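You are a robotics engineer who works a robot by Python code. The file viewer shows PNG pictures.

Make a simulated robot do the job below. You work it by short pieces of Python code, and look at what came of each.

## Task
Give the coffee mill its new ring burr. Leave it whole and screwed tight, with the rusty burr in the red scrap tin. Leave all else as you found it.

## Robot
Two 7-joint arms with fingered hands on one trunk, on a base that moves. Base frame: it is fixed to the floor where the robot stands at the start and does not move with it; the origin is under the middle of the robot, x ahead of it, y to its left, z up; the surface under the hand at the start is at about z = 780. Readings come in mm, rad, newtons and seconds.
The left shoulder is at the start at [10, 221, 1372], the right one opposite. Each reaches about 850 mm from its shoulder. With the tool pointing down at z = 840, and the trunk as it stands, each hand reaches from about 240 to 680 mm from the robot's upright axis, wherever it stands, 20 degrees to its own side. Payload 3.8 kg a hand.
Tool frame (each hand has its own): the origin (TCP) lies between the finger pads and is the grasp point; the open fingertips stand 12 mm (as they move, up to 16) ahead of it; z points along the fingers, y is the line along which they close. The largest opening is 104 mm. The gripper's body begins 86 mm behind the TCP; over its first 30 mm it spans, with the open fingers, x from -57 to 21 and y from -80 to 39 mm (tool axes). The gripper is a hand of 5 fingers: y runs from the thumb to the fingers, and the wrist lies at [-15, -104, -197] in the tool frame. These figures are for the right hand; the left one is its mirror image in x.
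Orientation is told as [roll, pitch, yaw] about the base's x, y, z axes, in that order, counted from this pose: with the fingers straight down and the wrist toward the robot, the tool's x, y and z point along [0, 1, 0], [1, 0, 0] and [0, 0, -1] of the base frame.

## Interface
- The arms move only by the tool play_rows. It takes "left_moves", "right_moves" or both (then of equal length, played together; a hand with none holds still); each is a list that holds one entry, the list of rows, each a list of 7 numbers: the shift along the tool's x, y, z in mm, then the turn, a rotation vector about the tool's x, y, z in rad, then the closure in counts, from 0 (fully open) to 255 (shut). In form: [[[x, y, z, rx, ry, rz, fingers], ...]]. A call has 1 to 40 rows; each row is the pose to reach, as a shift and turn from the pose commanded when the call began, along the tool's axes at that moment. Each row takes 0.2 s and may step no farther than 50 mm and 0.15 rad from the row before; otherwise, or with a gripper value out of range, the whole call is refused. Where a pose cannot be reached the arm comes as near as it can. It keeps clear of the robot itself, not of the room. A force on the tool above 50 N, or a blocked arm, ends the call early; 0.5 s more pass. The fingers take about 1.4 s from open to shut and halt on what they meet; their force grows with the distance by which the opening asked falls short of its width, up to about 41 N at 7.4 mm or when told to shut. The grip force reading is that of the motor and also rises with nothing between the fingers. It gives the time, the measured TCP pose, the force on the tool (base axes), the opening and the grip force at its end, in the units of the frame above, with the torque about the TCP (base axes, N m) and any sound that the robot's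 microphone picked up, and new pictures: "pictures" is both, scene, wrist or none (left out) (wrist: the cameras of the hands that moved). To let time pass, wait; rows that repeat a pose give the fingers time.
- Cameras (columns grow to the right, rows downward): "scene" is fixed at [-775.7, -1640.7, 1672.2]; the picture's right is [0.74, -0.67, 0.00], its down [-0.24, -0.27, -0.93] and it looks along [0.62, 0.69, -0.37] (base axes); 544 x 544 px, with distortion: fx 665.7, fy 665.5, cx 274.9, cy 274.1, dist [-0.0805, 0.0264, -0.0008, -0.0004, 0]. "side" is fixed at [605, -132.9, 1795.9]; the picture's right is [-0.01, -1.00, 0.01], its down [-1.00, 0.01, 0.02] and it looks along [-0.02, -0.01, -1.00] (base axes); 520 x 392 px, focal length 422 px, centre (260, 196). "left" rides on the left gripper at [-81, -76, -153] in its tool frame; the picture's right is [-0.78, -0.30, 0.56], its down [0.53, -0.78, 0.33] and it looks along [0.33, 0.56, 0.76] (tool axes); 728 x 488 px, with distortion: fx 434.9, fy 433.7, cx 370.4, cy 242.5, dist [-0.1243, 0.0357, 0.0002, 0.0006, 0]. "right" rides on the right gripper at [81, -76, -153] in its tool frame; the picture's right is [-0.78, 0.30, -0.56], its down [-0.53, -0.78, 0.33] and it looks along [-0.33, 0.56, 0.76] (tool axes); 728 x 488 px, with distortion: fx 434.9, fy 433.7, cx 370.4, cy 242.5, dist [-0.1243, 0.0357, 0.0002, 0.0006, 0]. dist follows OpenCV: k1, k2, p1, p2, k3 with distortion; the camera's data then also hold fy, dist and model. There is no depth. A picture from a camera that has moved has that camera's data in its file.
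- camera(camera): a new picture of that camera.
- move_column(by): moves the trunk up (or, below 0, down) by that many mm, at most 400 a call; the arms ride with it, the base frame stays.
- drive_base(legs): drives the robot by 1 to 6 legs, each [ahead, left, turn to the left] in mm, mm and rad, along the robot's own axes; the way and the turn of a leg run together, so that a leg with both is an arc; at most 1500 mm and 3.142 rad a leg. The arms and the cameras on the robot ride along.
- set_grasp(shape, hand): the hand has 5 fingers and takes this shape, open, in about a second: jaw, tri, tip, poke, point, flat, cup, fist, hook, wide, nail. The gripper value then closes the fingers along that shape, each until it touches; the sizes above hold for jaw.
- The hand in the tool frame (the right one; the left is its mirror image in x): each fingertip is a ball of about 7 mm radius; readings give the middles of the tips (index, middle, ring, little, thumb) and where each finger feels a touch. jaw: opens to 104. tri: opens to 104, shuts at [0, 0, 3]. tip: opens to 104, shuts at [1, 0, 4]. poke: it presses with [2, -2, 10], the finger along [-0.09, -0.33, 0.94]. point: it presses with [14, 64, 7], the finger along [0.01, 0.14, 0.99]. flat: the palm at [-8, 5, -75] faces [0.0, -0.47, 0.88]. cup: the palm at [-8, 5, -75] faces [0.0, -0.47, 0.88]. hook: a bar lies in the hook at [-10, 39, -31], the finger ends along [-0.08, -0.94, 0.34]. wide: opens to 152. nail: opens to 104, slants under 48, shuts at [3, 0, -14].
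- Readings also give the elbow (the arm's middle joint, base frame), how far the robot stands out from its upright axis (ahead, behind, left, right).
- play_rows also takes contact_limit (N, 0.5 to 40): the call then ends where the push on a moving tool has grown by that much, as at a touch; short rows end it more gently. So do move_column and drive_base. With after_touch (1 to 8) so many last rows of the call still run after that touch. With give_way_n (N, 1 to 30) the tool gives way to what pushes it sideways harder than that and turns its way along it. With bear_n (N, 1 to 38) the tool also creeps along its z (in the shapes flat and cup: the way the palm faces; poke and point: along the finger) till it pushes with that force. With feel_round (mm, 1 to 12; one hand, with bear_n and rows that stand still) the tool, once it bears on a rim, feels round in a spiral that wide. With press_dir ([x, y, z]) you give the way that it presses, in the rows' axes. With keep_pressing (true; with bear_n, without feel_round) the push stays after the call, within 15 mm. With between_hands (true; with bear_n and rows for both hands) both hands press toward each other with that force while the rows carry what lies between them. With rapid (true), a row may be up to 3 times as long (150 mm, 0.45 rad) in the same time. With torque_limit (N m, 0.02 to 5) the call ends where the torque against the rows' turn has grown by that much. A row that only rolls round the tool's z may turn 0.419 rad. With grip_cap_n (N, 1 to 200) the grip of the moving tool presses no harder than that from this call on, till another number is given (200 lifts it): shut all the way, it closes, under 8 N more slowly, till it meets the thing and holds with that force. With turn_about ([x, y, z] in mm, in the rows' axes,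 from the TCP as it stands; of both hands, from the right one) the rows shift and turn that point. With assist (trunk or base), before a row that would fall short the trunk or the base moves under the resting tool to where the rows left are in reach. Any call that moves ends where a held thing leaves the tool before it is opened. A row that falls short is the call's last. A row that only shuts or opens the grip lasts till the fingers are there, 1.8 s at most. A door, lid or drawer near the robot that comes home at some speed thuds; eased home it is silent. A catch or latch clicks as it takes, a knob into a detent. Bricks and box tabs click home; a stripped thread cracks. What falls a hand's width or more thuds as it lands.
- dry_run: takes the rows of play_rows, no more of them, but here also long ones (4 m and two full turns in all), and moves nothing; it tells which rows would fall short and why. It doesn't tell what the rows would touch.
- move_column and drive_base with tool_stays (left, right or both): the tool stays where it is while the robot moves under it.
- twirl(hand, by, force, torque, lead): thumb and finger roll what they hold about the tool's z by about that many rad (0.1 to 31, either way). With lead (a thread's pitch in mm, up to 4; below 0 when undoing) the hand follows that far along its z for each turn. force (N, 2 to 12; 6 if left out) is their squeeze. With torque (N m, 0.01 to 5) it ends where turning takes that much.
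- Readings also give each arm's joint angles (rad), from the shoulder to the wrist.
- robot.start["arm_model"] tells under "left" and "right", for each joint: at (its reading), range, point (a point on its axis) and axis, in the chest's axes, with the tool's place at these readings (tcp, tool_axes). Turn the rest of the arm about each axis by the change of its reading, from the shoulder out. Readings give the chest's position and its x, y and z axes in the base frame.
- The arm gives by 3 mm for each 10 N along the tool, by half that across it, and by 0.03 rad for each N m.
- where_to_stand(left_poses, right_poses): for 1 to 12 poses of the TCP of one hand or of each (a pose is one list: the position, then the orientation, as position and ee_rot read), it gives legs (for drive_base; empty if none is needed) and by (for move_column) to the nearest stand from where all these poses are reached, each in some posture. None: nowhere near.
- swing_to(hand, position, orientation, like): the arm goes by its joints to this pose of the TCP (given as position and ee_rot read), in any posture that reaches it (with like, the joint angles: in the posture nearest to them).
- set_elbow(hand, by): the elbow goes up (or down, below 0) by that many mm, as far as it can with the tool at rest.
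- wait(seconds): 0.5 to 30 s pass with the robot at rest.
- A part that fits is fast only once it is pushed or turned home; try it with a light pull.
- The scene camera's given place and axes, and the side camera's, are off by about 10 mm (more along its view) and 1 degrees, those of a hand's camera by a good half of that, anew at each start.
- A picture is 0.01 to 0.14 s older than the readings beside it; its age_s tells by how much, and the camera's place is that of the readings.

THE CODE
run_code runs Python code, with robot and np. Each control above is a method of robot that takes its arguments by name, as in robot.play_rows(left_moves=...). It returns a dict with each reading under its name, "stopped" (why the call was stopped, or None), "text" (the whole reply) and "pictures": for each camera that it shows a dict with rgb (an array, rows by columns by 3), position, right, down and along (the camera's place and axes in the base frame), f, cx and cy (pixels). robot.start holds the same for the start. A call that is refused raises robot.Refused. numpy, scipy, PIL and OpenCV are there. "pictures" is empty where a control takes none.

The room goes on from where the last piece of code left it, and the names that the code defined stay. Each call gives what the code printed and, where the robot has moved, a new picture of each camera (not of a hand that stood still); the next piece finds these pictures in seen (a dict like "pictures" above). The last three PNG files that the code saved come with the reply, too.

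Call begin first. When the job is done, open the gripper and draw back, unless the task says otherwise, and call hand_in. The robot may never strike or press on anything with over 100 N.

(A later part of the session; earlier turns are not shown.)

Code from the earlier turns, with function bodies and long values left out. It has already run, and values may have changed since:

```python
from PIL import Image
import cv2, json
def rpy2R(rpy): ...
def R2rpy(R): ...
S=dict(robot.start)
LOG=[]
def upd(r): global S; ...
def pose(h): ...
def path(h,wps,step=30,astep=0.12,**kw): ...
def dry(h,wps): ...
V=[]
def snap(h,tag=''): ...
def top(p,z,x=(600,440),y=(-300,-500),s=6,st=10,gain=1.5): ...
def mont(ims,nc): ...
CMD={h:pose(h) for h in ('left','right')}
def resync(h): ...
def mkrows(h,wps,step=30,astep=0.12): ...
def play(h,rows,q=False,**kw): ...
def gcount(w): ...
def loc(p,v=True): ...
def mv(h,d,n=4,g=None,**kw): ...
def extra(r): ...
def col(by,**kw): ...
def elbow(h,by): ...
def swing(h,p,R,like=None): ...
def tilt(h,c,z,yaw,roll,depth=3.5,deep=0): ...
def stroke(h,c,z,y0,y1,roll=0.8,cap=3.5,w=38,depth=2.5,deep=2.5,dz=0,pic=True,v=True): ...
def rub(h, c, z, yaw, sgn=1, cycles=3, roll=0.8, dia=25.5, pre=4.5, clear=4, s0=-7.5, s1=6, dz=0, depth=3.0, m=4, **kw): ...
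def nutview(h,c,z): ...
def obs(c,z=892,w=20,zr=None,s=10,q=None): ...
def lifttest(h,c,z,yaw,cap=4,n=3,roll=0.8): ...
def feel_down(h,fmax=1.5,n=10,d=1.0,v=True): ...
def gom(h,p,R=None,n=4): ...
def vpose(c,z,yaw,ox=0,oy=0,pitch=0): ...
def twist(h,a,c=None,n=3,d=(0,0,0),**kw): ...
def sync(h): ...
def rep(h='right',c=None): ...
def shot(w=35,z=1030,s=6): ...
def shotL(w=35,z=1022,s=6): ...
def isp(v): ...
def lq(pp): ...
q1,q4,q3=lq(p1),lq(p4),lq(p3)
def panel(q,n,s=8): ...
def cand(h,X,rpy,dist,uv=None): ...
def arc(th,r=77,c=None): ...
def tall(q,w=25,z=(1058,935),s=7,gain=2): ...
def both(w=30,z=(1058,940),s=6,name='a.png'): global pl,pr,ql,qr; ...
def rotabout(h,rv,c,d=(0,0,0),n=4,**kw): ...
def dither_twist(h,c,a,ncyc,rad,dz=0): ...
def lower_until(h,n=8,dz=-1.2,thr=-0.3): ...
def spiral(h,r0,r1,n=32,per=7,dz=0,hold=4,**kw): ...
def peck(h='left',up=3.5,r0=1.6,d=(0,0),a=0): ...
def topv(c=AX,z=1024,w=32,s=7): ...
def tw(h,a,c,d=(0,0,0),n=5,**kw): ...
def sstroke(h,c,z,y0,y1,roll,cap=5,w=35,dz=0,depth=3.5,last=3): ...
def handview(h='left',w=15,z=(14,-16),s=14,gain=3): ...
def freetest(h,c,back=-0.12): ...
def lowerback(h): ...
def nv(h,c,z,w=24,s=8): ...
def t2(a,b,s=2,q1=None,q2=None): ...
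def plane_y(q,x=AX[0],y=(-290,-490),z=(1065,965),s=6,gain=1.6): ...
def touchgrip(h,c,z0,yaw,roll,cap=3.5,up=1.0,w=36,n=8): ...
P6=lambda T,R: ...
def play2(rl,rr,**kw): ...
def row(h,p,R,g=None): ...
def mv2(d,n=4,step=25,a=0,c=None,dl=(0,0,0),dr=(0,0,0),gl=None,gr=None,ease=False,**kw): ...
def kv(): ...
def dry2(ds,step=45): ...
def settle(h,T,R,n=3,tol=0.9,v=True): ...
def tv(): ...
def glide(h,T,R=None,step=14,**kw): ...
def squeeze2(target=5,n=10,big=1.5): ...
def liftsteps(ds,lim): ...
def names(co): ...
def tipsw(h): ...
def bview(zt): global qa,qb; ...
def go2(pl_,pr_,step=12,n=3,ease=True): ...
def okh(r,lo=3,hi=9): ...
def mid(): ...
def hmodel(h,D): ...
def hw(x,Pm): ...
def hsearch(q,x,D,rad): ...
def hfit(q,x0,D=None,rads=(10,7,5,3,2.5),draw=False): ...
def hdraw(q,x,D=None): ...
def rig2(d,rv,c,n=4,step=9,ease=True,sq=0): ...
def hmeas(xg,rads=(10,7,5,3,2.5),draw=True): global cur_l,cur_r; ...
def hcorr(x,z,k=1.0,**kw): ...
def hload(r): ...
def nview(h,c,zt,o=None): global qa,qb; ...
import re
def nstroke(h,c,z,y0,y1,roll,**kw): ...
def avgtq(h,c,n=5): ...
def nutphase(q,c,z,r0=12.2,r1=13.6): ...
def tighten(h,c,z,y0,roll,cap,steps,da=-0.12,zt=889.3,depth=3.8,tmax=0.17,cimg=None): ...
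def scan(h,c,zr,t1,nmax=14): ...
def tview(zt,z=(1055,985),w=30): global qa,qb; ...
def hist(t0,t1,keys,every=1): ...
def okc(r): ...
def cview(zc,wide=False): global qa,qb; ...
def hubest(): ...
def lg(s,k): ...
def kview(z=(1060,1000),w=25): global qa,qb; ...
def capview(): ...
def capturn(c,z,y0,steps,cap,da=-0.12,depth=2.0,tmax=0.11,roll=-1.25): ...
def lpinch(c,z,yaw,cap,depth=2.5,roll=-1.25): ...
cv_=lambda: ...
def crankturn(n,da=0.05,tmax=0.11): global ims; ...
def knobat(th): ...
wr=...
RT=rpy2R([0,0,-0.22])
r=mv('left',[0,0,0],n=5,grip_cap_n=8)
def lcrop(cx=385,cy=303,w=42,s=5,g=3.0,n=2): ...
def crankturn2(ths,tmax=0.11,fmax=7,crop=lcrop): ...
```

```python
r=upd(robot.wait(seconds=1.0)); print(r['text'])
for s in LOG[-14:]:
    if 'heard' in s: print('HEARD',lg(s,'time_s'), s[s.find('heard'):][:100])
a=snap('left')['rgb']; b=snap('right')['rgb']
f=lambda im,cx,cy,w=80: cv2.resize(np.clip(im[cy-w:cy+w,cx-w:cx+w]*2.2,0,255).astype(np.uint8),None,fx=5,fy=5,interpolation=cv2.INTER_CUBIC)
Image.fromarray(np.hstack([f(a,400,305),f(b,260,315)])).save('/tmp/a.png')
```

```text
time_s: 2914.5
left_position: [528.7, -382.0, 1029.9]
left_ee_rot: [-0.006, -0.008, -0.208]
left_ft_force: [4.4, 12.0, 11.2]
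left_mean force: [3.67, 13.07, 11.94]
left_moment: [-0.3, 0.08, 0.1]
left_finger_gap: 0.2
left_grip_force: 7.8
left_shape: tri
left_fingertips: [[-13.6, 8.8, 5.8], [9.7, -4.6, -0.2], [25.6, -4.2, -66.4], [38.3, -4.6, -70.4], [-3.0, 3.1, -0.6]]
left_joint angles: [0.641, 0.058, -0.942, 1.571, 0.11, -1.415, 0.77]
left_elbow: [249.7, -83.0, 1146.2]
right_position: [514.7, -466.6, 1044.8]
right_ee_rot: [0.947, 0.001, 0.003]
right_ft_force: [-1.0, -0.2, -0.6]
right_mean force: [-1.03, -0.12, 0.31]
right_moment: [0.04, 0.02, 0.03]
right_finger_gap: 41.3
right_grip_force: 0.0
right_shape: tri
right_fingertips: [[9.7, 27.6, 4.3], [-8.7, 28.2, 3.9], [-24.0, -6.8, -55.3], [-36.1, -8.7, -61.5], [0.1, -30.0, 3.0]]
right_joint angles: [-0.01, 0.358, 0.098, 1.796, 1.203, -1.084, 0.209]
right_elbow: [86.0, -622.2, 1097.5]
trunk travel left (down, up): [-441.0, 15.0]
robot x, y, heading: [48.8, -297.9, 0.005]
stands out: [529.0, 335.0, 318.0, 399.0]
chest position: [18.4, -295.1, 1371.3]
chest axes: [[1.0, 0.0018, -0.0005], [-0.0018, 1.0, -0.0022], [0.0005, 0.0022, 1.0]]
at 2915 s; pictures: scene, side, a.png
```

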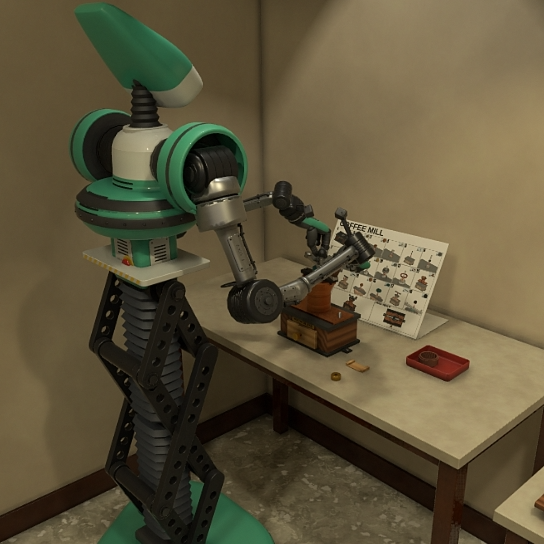

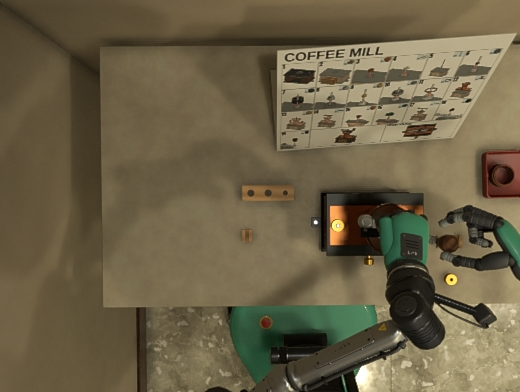

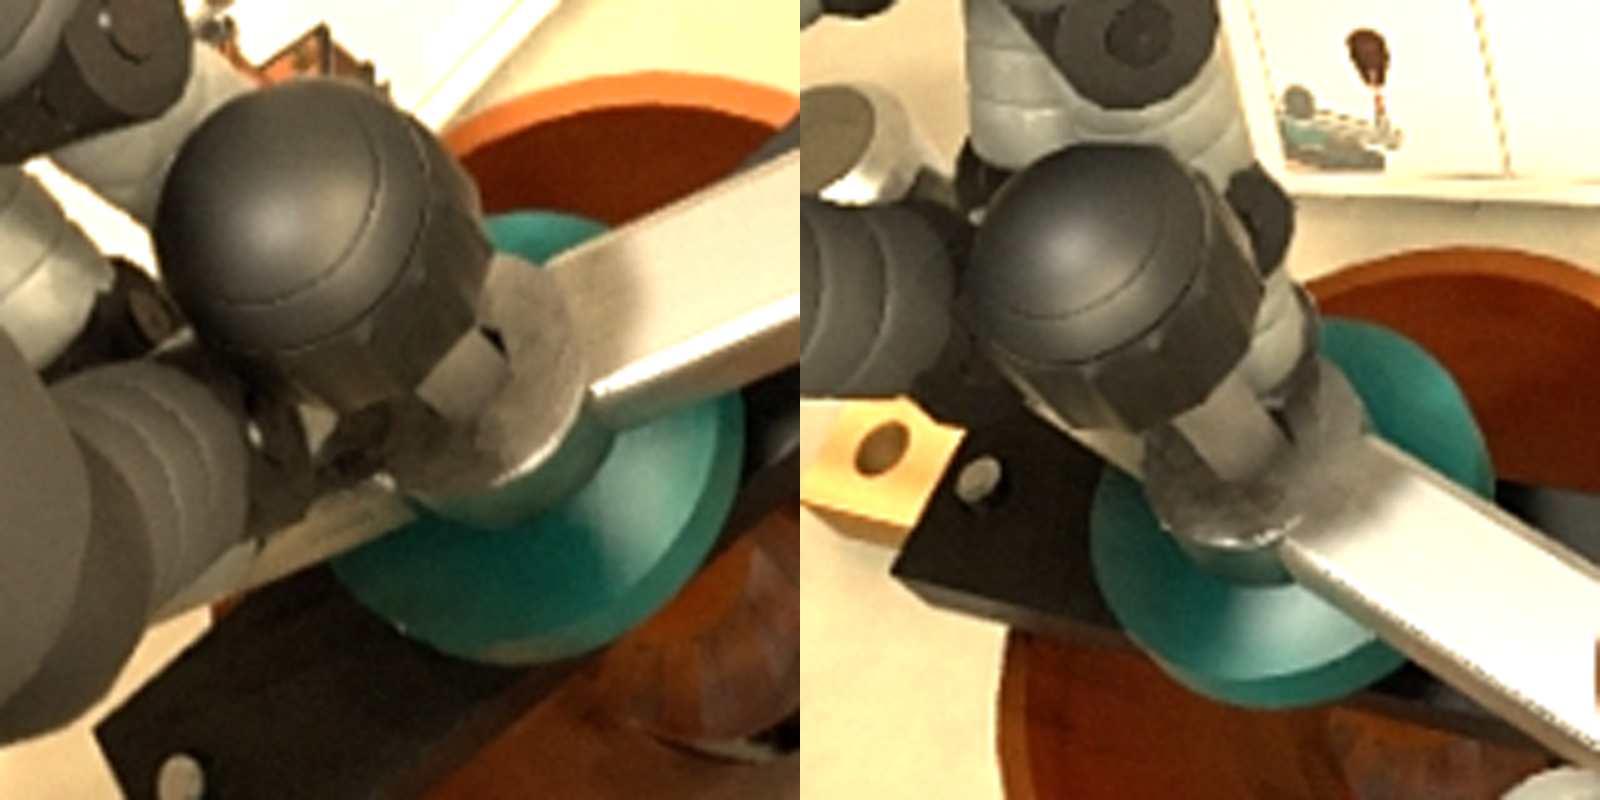

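```python
rows=[[0,0,0,0,0,0,gcount(w)] for w in (4,8,12,16,20,24,28,32,36,36,36)]
r=play('left',rows); print(r['text'][-200:] if 'heard' in r['text'] else '')
a=snap('left')['rgb']; b=snap('right')['rgb']
Image.fromarray(np.hstack([f(a,400,305),f(b,260,315)])).save('/tmp/a.png')
```

```text
t=2922.9 left p=[530.1, -381.9, 1029.2] rot=[-0.013, -0.009, -0.207] F=[1.1, 0.0, 0.5] M=[-0.04, 0.03, 0.0] gap=37.0 gf=0.1 stop=None
at 2923 s; pictures: scene, left, side, a.png
```

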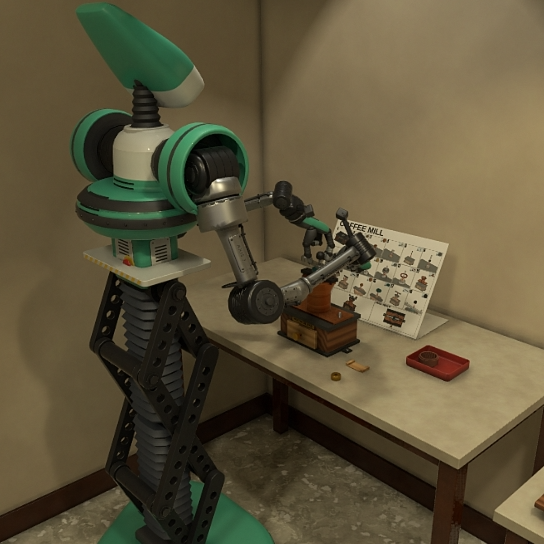

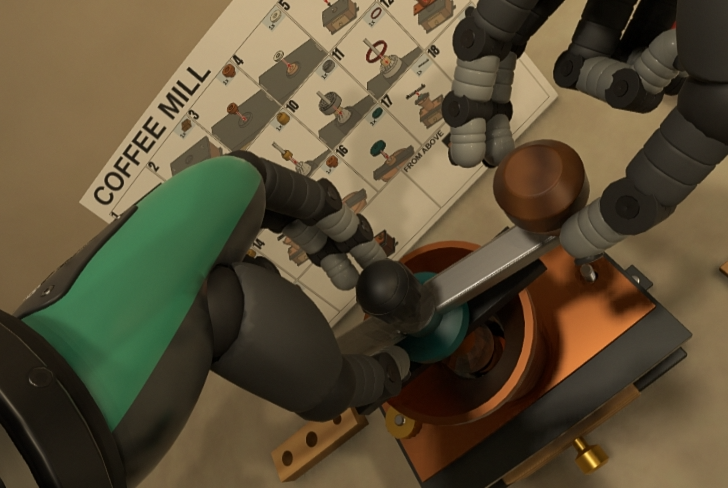

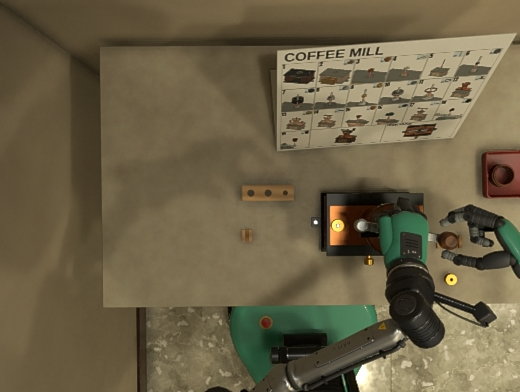

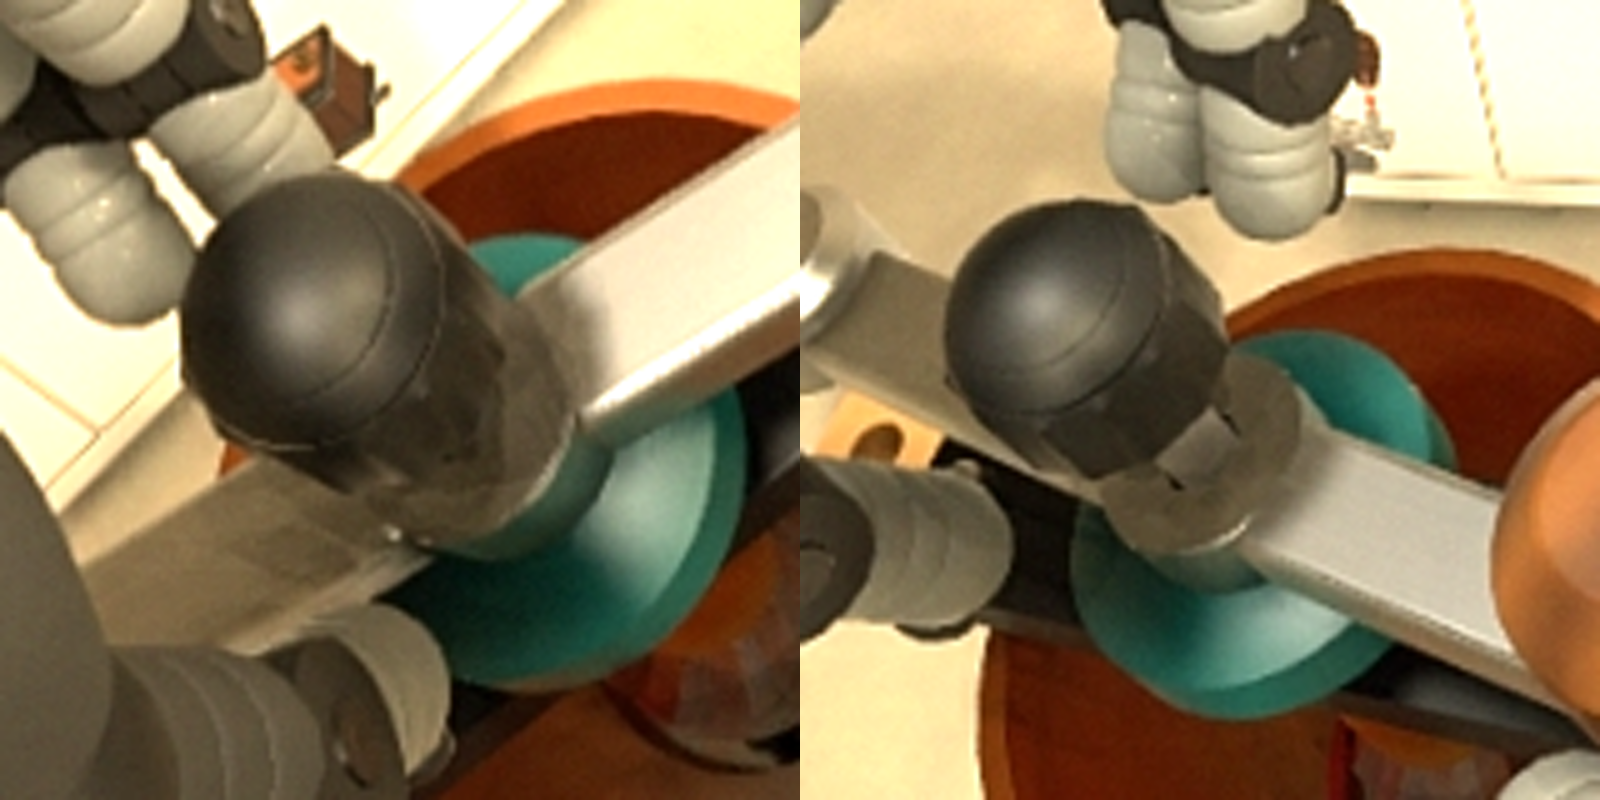

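```python
a0=snap('left'); b0=snap('right')
g_=lambda im,cx,cy,w=70,k=2.8: cv2.resize(np.clip(im[cy-w:cy+w,cx-w:cx+w]*k,0,255).astype(np.uint8),None,fx=5,fy=5,interpolation=cv2.INTER_CUBIC)
old=[v for v in V if v['h']=='left'][-14]
Image.fromarray(np.hstack([g_(a0['rgb'],475,350),g_(b0['rgb'],300,385)])).save('/tmp/a.png')
resync('left')
glide('left',CMD['left'][0]+[0,0,20]); glide('left',CMD['left'][0]+[-5,10,35])
qb=loc(snap('left'))
Image.fromarray(cv2.resize(np.clip(qb['rgb'][200:460,330:630]*2.2,0,255).astype(np.uint8),None,fx=4,fy=4,interpolation=cv2.INTER_CUBIC)).save('/tmp/b.png')
```

```text
p [526.7, -389.2, 1044.7] Fm [-0.21, -0.22, 0.0] gap 37.0 
  p [522.0, -378.5, 1079.8] Fm [-0.26, -0.02, 0.39] gap 37.0 
left n 3245 E [-1.18 -0.01  0.28] rot [ 0.48  1.02 -0.22] tcp [ 523.18 -378.49 1079.52]
at 2925 s; pictures: scene, left, side, a.png, b.png
```

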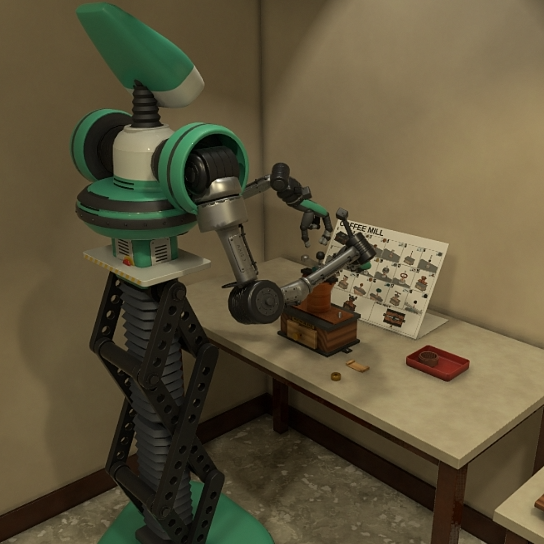

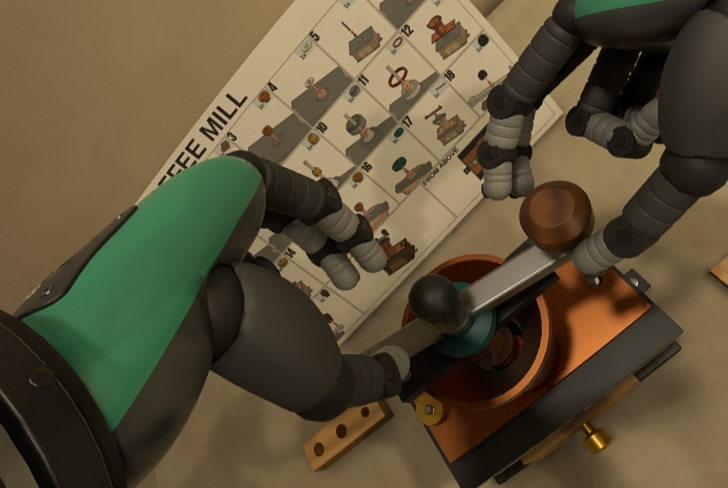

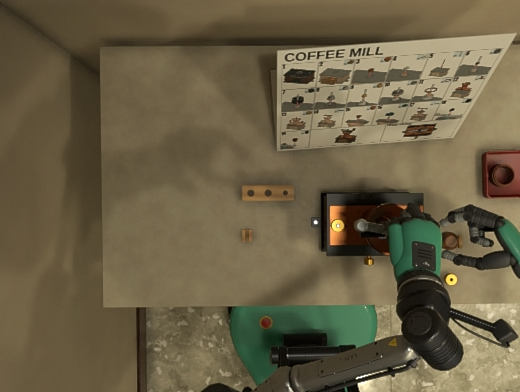

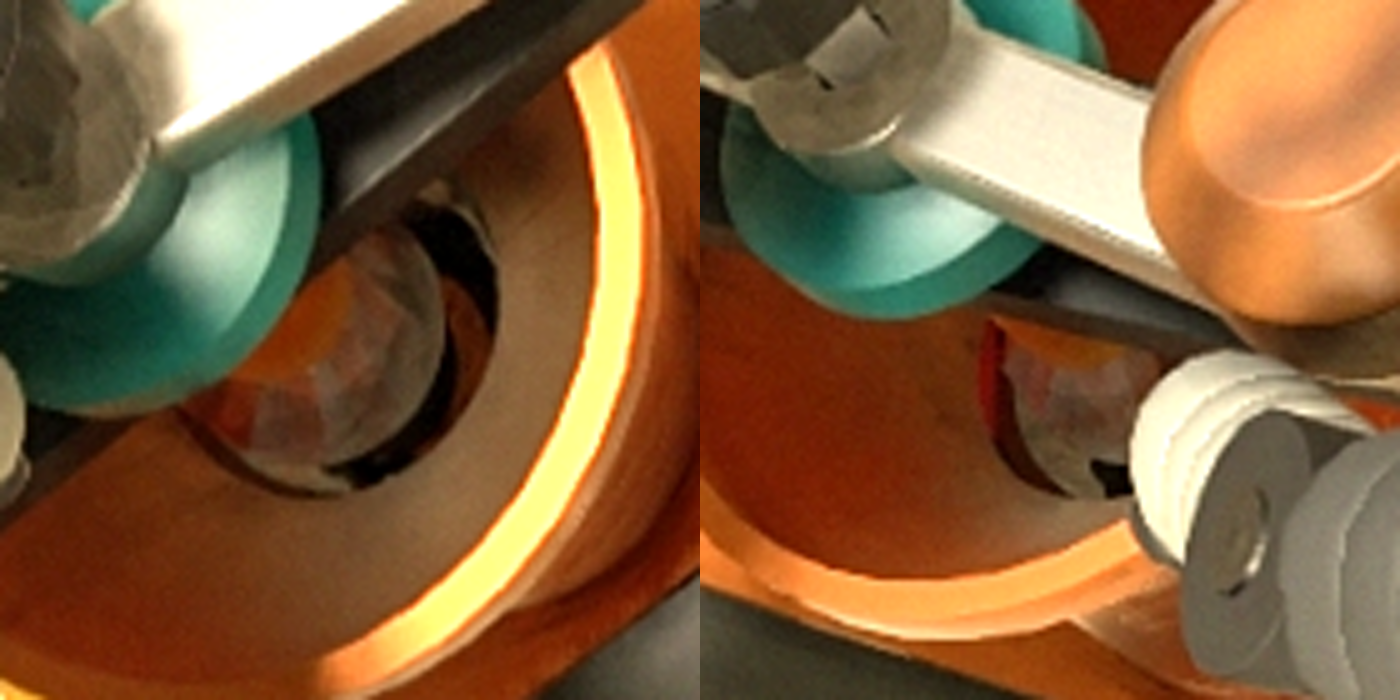

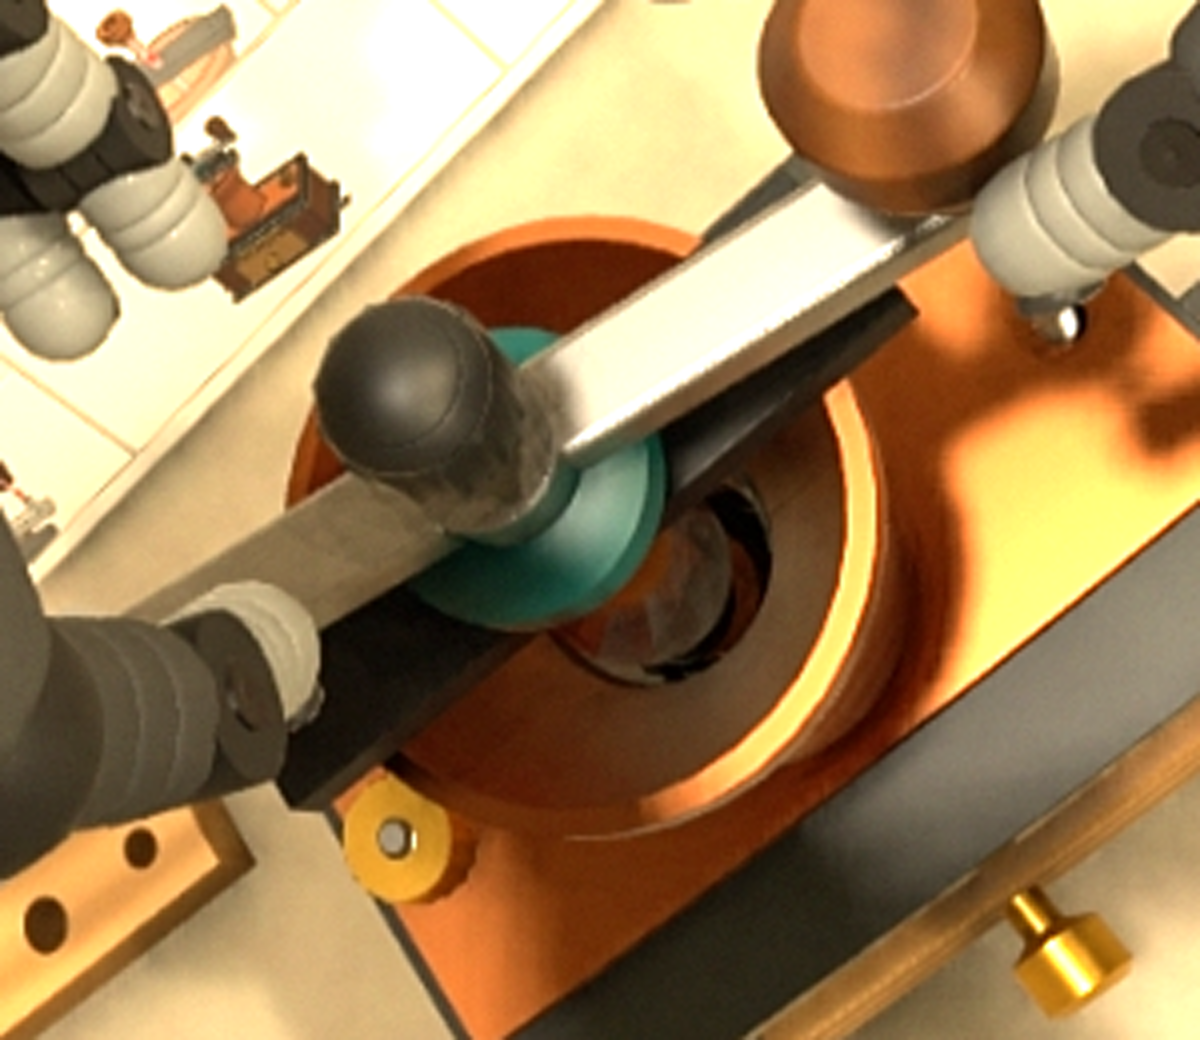

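```python
Ls=[(i,v) for i,v in enumerate(V) if v['h']=='left' and 'tp' in v]
for i,v in Ls[-22:]: print(i,v['tp'].round(0),R2rpy(v['tR']).round(2))
def inside(v,z=905,w=42,s=8,gain=3.0):
    return top(loc(v,v=False),z,(527.5+w,527.5-w),(-389.5+w,-389.5-w),s,st=10,gain=gain)
idx=[i for i,v in Ls if abs(v['tp'][2]-1053)<3 and abs(R2rpy(v['tR'])[2]+0.8)<0.1][-1]
idx2=[i for i,v in Ls if abs(v['tp'][2]-1027)<3 and abs(R2rpy(v['tR'])[2]+0.22)<0.05][0]
Image.fromarray(mont([inside(V[idx]),inside(V[idx2]),inside(a0),inside(Ls[-1][1])],2)).save('/tmp/a.png')
```

```text
510 [ 520. -386. 1026.] [ 1.25 -0.   -2.3 ]
511 [ 521. -385. 1027.] [ 1.25 -0.   -2.3 ]
513 [ 521. -385. 1025.] [ 1.25  0.   -2.3 ]
514 [ 525. -388. 1025.] [ 1.26  0.   -2.3 ]
515 [ 521. -387. 1027.] [ 1.25 -0.   -2.3 ]
520 [ 526. -391. 1029.] [ 1.25  0.   -1.75]
531 [ 502. -385. 1041.] [ 1.26 -0.   -1.75]
533 [ 528. -390. 1053.] [-0.  -0.  -0.8]
535 [ 529. -387. 1030.] [ 0.  -0.  -0.8]
537 [ 526. -388. 1027.] [ 0.    0.   -0.22]
538 [ 526. -388. 1027.] [ 0.    0.   -0.22]
539 [ 526. -388. 1027.] [ 0.    0.   -0.22]
540 [ 526. -388. 1027.] [ 0.01  0.   -0.22]
541 [ 526. -388. 1027.] [ 0.01  0.   -0.22]
542 [ 525. -388. 1027.] [ 0.01 -0.   -0.22]
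543 [ 525. -388. 1027.] [ 0.01 -0.   -0.22]
544 [ 532. -382. 1027.] [-0.01 -0.01 -0.21]
545 [ 532. -382. 1027.] [-0.01 -0.01 -0.21]
546 [ 529. -382. 1030.] [-0.01 -0.01 -0.21]
548 [ 530. -382. 1029.] [-0.01 -0.01 -0.21]
550 [ 530. -382. 1029.] [-0.01 -0.01 -0.21]
552 [ 522. -378. 1080.] [ 0.   -0.   -0.22]
at 2925 s; pictures: a.png
```

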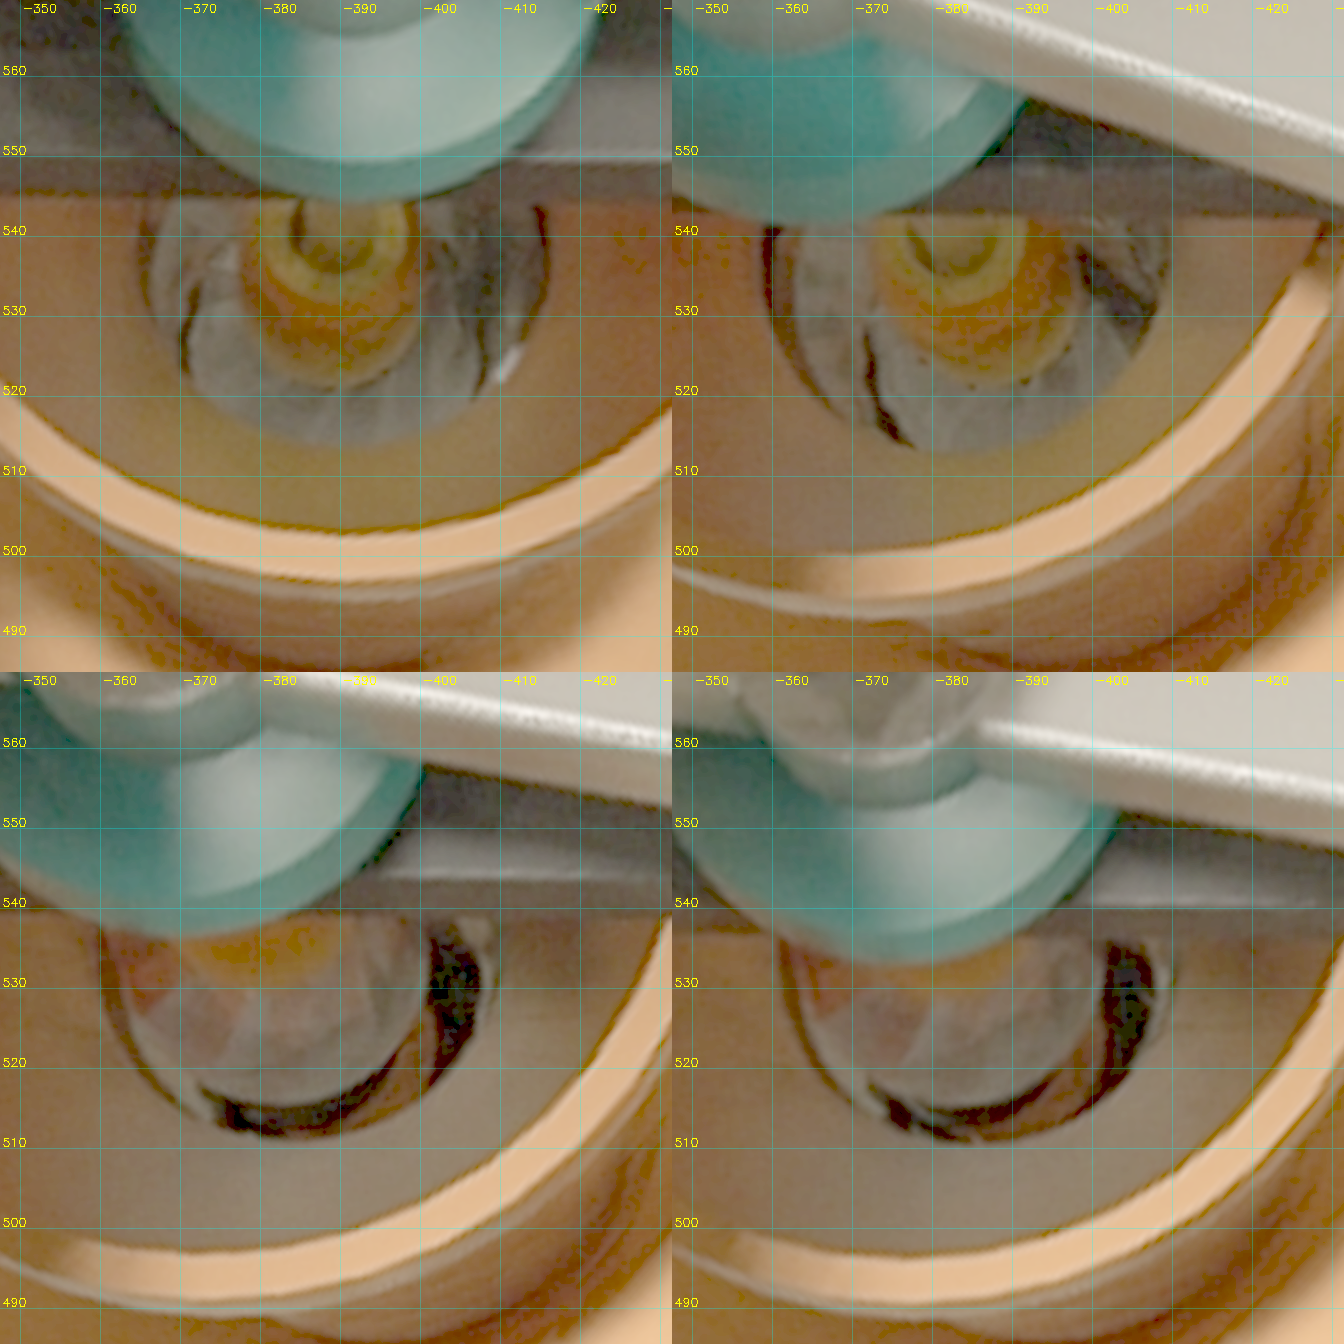

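```python
import linecache
ks=[k for k in linecache.cache if str(k).startswith('code')]
print(len(ks),ks[:3],ks[-3:])
for s in LOG:
    if isinstance(s,str) and 'heard' in s:
        try: print(lg(s,'time_s'), s[s.find('heard'):][:70].replace('\n',' '))
        except: pass
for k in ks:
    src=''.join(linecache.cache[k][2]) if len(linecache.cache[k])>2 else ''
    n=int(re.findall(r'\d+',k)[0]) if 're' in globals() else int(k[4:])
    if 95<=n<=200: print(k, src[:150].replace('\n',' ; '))
```

```text
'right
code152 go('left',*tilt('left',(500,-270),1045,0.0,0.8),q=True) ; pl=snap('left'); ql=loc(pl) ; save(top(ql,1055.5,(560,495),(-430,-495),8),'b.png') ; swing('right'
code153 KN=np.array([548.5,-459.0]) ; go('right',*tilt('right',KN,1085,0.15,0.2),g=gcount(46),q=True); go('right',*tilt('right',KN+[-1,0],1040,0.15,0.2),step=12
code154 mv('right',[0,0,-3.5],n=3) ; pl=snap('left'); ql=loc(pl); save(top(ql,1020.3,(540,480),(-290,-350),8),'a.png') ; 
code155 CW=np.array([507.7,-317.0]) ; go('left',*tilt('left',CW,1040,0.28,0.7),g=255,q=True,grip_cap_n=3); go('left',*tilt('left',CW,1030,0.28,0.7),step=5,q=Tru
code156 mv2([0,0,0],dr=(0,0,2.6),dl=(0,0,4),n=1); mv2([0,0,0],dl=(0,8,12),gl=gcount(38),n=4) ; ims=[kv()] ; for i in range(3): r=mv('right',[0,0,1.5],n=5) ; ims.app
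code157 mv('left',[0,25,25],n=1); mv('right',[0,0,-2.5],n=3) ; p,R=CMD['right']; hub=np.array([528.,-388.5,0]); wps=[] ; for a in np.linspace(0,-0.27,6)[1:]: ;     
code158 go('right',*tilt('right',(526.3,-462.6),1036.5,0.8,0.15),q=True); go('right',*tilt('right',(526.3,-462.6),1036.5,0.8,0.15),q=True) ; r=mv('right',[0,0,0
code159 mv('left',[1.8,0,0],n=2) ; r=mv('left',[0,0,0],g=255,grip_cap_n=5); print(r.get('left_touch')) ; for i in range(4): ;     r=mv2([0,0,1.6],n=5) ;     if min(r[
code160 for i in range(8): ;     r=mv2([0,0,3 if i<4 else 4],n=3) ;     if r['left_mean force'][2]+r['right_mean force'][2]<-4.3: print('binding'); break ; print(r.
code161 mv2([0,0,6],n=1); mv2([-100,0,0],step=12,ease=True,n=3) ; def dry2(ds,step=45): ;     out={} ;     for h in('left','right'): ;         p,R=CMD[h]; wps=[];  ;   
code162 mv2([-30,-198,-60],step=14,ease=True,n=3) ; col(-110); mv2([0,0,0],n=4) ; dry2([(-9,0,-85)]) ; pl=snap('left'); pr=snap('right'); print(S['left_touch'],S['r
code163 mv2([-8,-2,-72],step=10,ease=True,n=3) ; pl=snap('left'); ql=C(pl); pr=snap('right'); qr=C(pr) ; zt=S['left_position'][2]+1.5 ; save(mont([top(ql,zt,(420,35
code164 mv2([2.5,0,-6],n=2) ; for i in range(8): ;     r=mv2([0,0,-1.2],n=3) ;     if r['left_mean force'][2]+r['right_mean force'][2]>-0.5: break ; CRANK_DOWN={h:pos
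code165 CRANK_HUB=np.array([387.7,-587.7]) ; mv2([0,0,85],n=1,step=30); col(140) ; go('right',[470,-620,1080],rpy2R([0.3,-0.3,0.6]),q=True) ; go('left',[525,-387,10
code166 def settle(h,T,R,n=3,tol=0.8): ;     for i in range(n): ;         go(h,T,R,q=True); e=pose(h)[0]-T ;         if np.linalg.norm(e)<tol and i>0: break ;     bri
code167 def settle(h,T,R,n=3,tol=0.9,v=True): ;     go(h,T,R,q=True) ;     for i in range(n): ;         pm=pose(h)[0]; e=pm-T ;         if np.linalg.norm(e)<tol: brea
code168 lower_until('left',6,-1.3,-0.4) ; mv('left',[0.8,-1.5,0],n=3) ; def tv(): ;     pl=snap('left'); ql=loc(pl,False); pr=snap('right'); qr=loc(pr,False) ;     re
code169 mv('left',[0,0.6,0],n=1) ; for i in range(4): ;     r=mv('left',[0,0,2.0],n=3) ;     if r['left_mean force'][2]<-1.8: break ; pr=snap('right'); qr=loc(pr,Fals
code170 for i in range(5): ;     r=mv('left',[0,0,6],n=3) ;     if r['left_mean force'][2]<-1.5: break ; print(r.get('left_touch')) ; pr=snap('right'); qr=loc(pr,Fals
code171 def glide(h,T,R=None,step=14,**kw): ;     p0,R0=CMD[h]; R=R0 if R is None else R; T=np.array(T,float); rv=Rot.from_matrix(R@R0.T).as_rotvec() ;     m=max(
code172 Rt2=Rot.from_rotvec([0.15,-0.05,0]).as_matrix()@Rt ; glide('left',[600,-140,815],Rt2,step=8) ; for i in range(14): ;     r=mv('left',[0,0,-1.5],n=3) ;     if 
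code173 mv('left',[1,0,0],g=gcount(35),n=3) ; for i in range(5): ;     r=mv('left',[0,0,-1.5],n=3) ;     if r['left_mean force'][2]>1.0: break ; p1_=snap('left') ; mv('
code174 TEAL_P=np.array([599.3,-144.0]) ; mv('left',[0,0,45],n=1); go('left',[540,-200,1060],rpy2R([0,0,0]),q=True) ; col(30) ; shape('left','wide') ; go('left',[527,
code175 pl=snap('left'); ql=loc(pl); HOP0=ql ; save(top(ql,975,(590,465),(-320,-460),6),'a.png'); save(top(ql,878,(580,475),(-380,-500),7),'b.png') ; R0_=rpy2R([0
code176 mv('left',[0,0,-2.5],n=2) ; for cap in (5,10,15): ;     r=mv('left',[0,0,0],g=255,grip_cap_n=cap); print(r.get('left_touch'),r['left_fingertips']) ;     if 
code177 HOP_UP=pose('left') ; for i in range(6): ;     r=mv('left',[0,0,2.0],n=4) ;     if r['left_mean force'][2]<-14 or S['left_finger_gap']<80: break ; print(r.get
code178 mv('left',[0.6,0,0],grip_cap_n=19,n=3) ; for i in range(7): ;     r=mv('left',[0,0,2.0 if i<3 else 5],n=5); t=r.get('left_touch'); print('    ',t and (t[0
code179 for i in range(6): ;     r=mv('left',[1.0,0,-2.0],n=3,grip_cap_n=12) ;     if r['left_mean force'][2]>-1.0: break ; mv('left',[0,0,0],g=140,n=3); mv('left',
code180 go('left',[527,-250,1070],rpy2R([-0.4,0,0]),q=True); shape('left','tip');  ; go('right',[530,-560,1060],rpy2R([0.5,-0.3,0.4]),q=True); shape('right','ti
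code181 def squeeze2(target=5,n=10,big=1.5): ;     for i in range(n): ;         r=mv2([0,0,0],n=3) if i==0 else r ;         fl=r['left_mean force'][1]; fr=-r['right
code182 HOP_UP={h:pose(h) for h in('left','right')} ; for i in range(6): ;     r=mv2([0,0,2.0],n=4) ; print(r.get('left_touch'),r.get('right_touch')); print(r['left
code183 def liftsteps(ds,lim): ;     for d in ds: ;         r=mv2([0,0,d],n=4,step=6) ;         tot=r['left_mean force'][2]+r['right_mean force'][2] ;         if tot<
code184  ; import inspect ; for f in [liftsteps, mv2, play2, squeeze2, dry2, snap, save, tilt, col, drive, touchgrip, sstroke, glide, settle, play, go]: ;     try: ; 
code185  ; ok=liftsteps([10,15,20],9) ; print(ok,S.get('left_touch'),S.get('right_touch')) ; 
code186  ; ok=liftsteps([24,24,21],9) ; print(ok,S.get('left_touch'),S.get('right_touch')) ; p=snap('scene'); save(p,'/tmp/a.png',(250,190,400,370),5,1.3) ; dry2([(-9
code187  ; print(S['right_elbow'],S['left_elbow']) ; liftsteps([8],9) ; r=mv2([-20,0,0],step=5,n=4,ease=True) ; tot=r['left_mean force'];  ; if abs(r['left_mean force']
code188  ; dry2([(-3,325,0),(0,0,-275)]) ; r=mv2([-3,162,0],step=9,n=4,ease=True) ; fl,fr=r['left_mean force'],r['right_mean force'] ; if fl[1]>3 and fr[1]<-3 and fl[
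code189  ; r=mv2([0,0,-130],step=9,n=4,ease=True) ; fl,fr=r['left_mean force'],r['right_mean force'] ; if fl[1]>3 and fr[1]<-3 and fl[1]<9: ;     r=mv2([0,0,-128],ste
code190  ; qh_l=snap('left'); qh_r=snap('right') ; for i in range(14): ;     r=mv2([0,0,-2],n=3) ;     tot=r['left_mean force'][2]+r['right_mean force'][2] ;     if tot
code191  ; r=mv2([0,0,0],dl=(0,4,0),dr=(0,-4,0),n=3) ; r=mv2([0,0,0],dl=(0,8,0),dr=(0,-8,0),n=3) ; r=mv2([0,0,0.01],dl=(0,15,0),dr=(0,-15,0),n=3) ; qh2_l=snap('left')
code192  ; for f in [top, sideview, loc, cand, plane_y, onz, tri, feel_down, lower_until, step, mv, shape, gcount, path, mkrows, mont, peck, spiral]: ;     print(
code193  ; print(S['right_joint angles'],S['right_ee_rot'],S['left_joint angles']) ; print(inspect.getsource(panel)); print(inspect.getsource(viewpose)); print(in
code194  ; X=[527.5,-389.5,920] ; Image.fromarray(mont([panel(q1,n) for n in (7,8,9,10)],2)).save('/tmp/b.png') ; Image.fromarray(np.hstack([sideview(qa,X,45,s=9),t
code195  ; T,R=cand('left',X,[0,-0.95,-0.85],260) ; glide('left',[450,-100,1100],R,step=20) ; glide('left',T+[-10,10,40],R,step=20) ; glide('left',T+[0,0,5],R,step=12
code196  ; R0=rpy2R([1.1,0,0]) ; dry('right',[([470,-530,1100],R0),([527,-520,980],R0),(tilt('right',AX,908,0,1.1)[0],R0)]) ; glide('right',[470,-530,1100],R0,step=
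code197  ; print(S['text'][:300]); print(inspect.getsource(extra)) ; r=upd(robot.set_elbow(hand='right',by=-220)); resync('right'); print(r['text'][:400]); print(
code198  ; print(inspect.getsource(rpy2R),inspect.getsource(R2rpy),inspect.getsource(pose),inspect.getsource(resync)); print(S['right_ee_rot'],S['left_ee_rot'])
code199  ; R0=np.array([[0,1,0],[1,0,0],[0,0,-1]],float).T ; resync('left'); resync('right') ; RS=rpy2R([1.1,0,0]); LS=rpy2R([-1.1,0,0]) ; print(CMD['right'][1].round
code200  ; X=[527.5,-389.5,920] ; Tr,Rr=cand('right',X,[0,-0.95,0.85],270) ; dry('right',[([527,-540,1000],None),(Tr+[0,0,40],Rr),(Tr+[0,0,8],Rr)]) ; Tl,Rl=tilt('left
at 2925 s; pictures: none, as the robot has not moved
```

```python
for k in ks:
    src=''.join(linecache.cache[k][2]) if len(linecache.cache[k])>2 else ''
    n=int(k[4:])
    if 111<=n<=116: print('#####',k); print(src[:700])
hist(770,885,['left_position','left_ee_rot','left_mean force','left_finger_gap'],2)
ims=[panel(q4,3),panel(q4,4),panel(q4,5),panel(q3,6),panel(q1,7),panel(q1,8),panel(q4,9),panel(q4,10)]
Image.fromarray(np.clip(mont(ims,4)*1.3,0,255).astype(np.uint8)).save('/tmp/a.png')
```

```text
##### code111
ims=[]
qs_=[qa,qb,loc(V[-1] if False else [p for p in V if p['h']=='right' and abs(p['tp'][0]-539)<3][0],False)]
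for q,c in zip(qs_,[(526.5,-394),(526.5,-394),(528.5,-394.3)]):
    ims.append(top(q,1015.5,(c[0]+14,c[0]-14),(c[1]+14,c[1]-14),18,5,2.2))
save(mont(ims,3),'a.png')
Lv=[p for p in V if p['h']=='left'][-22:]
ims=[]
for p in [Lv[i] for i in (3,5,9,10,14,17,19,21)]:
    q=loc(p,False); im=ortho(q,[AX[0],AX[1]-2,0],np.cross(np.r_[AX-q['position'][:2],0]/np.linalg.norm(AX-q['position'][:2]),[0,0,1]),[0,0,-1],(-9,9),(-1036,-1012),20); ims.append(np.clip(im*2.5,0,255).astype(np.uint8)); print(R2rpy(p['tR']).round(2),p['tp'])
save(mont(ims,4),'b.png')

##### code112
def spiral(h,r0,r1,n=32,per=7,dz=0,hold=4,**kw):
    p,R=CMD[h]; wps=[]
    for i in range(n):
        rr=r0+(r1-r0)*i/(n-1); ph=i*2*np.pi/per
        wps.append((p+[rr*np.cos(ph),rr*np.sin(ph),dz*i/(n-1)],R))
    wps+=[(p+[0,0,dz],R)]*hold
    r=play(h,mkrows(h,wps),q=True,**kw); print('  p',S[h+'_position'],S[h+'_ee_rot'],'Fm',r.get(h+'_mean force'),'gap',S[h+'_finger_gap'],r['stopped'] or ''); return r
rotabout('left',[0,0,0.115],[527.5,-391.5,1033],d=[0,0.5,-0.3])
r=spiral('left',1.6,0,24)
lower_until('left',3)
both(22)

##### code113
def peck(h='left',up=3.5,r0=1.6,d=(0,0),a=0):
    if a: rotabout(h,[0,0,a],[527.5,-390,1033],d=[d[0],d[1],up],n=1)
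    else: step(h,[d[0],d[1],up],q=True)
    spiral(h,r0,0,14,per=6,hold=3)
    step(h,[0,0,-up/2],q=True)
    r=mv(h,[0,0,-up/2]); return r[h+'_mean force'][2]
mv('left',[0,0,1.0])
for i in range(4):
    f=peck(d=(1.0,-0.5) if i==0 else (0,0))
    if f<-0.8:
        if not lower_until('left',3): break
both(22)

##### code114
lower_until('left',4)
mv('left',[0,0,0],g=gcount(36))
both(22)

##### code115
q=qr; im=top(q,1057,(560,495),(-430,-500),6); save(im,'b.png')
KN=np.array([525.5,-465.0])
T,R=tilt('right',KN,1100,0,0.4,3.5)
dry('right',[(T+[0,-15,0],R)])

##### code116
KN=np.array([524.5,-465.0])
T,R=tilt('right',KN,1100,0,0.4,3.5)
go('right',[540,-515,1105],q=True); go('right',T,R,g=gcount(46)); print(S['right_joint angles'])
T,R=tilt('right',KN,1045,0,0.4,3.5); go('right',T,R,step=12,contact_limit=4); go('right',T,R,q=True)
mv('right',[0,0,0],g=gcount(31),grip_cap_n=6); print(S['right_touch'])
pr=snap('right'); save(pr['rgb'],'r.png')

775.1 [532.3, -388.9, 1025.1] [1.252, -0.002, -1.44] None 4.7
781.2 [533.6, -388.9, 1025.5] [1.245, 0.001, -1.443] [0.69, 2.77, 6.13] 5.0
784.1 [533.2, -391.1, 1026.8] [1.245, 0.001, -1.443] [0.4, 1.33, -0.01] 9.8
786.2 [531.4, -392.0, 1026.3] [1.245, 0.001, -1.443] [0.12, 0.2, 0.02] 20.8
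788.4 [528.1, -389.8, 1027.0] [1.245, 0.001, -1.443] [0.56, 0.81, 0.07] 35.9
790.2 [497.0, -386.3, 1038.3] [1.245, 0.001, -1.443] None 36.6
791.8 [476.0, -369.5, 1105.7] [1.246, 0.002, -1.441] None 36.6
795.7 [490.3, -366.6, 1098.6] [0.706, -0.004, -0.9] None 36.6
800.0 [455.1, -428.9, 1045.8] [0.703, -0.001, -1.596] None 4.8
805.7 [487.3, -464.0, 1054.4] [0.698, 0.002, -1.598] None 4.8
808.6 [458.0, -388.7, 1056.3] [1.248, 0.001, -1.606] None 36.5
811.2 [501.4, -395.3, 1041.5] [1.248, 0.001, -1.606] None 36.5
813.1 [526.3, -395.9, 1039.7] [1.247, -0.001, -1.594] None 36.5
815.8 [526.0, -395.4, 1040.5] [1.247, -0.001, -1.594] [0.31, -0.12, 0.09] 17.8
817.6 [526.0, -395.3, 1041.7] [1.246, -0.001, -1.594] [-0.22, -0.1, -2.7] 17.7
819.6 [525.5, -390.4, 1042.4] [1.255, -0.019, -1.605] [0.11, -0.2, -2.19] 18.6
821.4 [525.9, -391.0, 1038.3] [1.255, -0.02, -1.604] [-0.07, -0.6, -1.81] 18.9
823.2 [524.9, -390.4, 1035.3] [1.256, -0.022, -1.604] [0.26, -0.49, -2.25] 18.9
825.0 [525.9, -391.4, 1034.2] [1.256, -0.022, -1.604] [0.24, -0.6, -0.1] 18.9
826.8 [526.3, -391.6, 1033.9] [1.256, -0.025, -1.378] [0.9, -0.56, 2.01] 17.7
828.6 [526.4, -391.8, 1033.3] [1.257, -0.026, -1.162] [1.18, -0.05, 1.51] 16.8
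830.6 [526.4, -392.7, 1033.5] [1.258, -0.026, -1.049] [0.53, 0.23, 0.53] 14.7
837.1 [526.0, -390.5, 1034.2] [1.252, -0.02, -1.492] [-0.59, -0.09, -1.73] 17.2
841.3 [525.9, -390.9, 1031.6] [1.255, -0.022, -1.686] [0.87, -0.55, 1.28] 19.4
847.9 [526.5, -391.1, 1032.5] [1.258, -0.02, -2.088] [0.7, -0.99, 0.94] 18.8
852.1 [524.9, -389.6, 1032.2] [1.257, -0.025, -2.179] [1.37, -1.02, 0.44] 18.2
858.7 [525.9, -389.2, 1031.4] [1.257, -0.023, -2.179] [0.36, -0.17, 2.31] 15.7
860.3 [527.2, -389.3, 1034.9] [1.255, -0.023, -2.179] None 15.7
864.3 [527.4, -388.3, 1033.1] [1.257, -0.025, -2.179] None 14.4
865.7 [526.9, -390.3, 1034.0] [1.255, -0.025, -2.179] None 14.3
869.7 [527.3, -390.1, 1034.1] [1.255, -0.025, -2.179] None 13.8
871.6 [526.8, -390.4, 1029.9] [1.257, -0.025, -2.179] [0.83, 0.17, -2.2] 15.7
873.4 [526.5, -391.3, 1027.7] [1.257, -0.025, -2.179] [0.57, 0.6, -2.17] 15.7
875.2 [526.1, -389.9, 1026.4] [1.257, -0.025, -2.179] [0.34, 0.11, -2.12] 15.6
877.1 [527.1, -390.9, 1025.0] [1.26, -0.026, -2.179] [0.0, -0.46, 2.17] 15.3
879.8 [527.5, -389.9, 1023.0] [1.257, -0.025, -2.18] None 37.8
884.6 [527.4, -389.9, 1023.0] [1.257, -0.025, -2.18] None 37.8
at 2925 s; pictures: none, as the robot has not moved
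```

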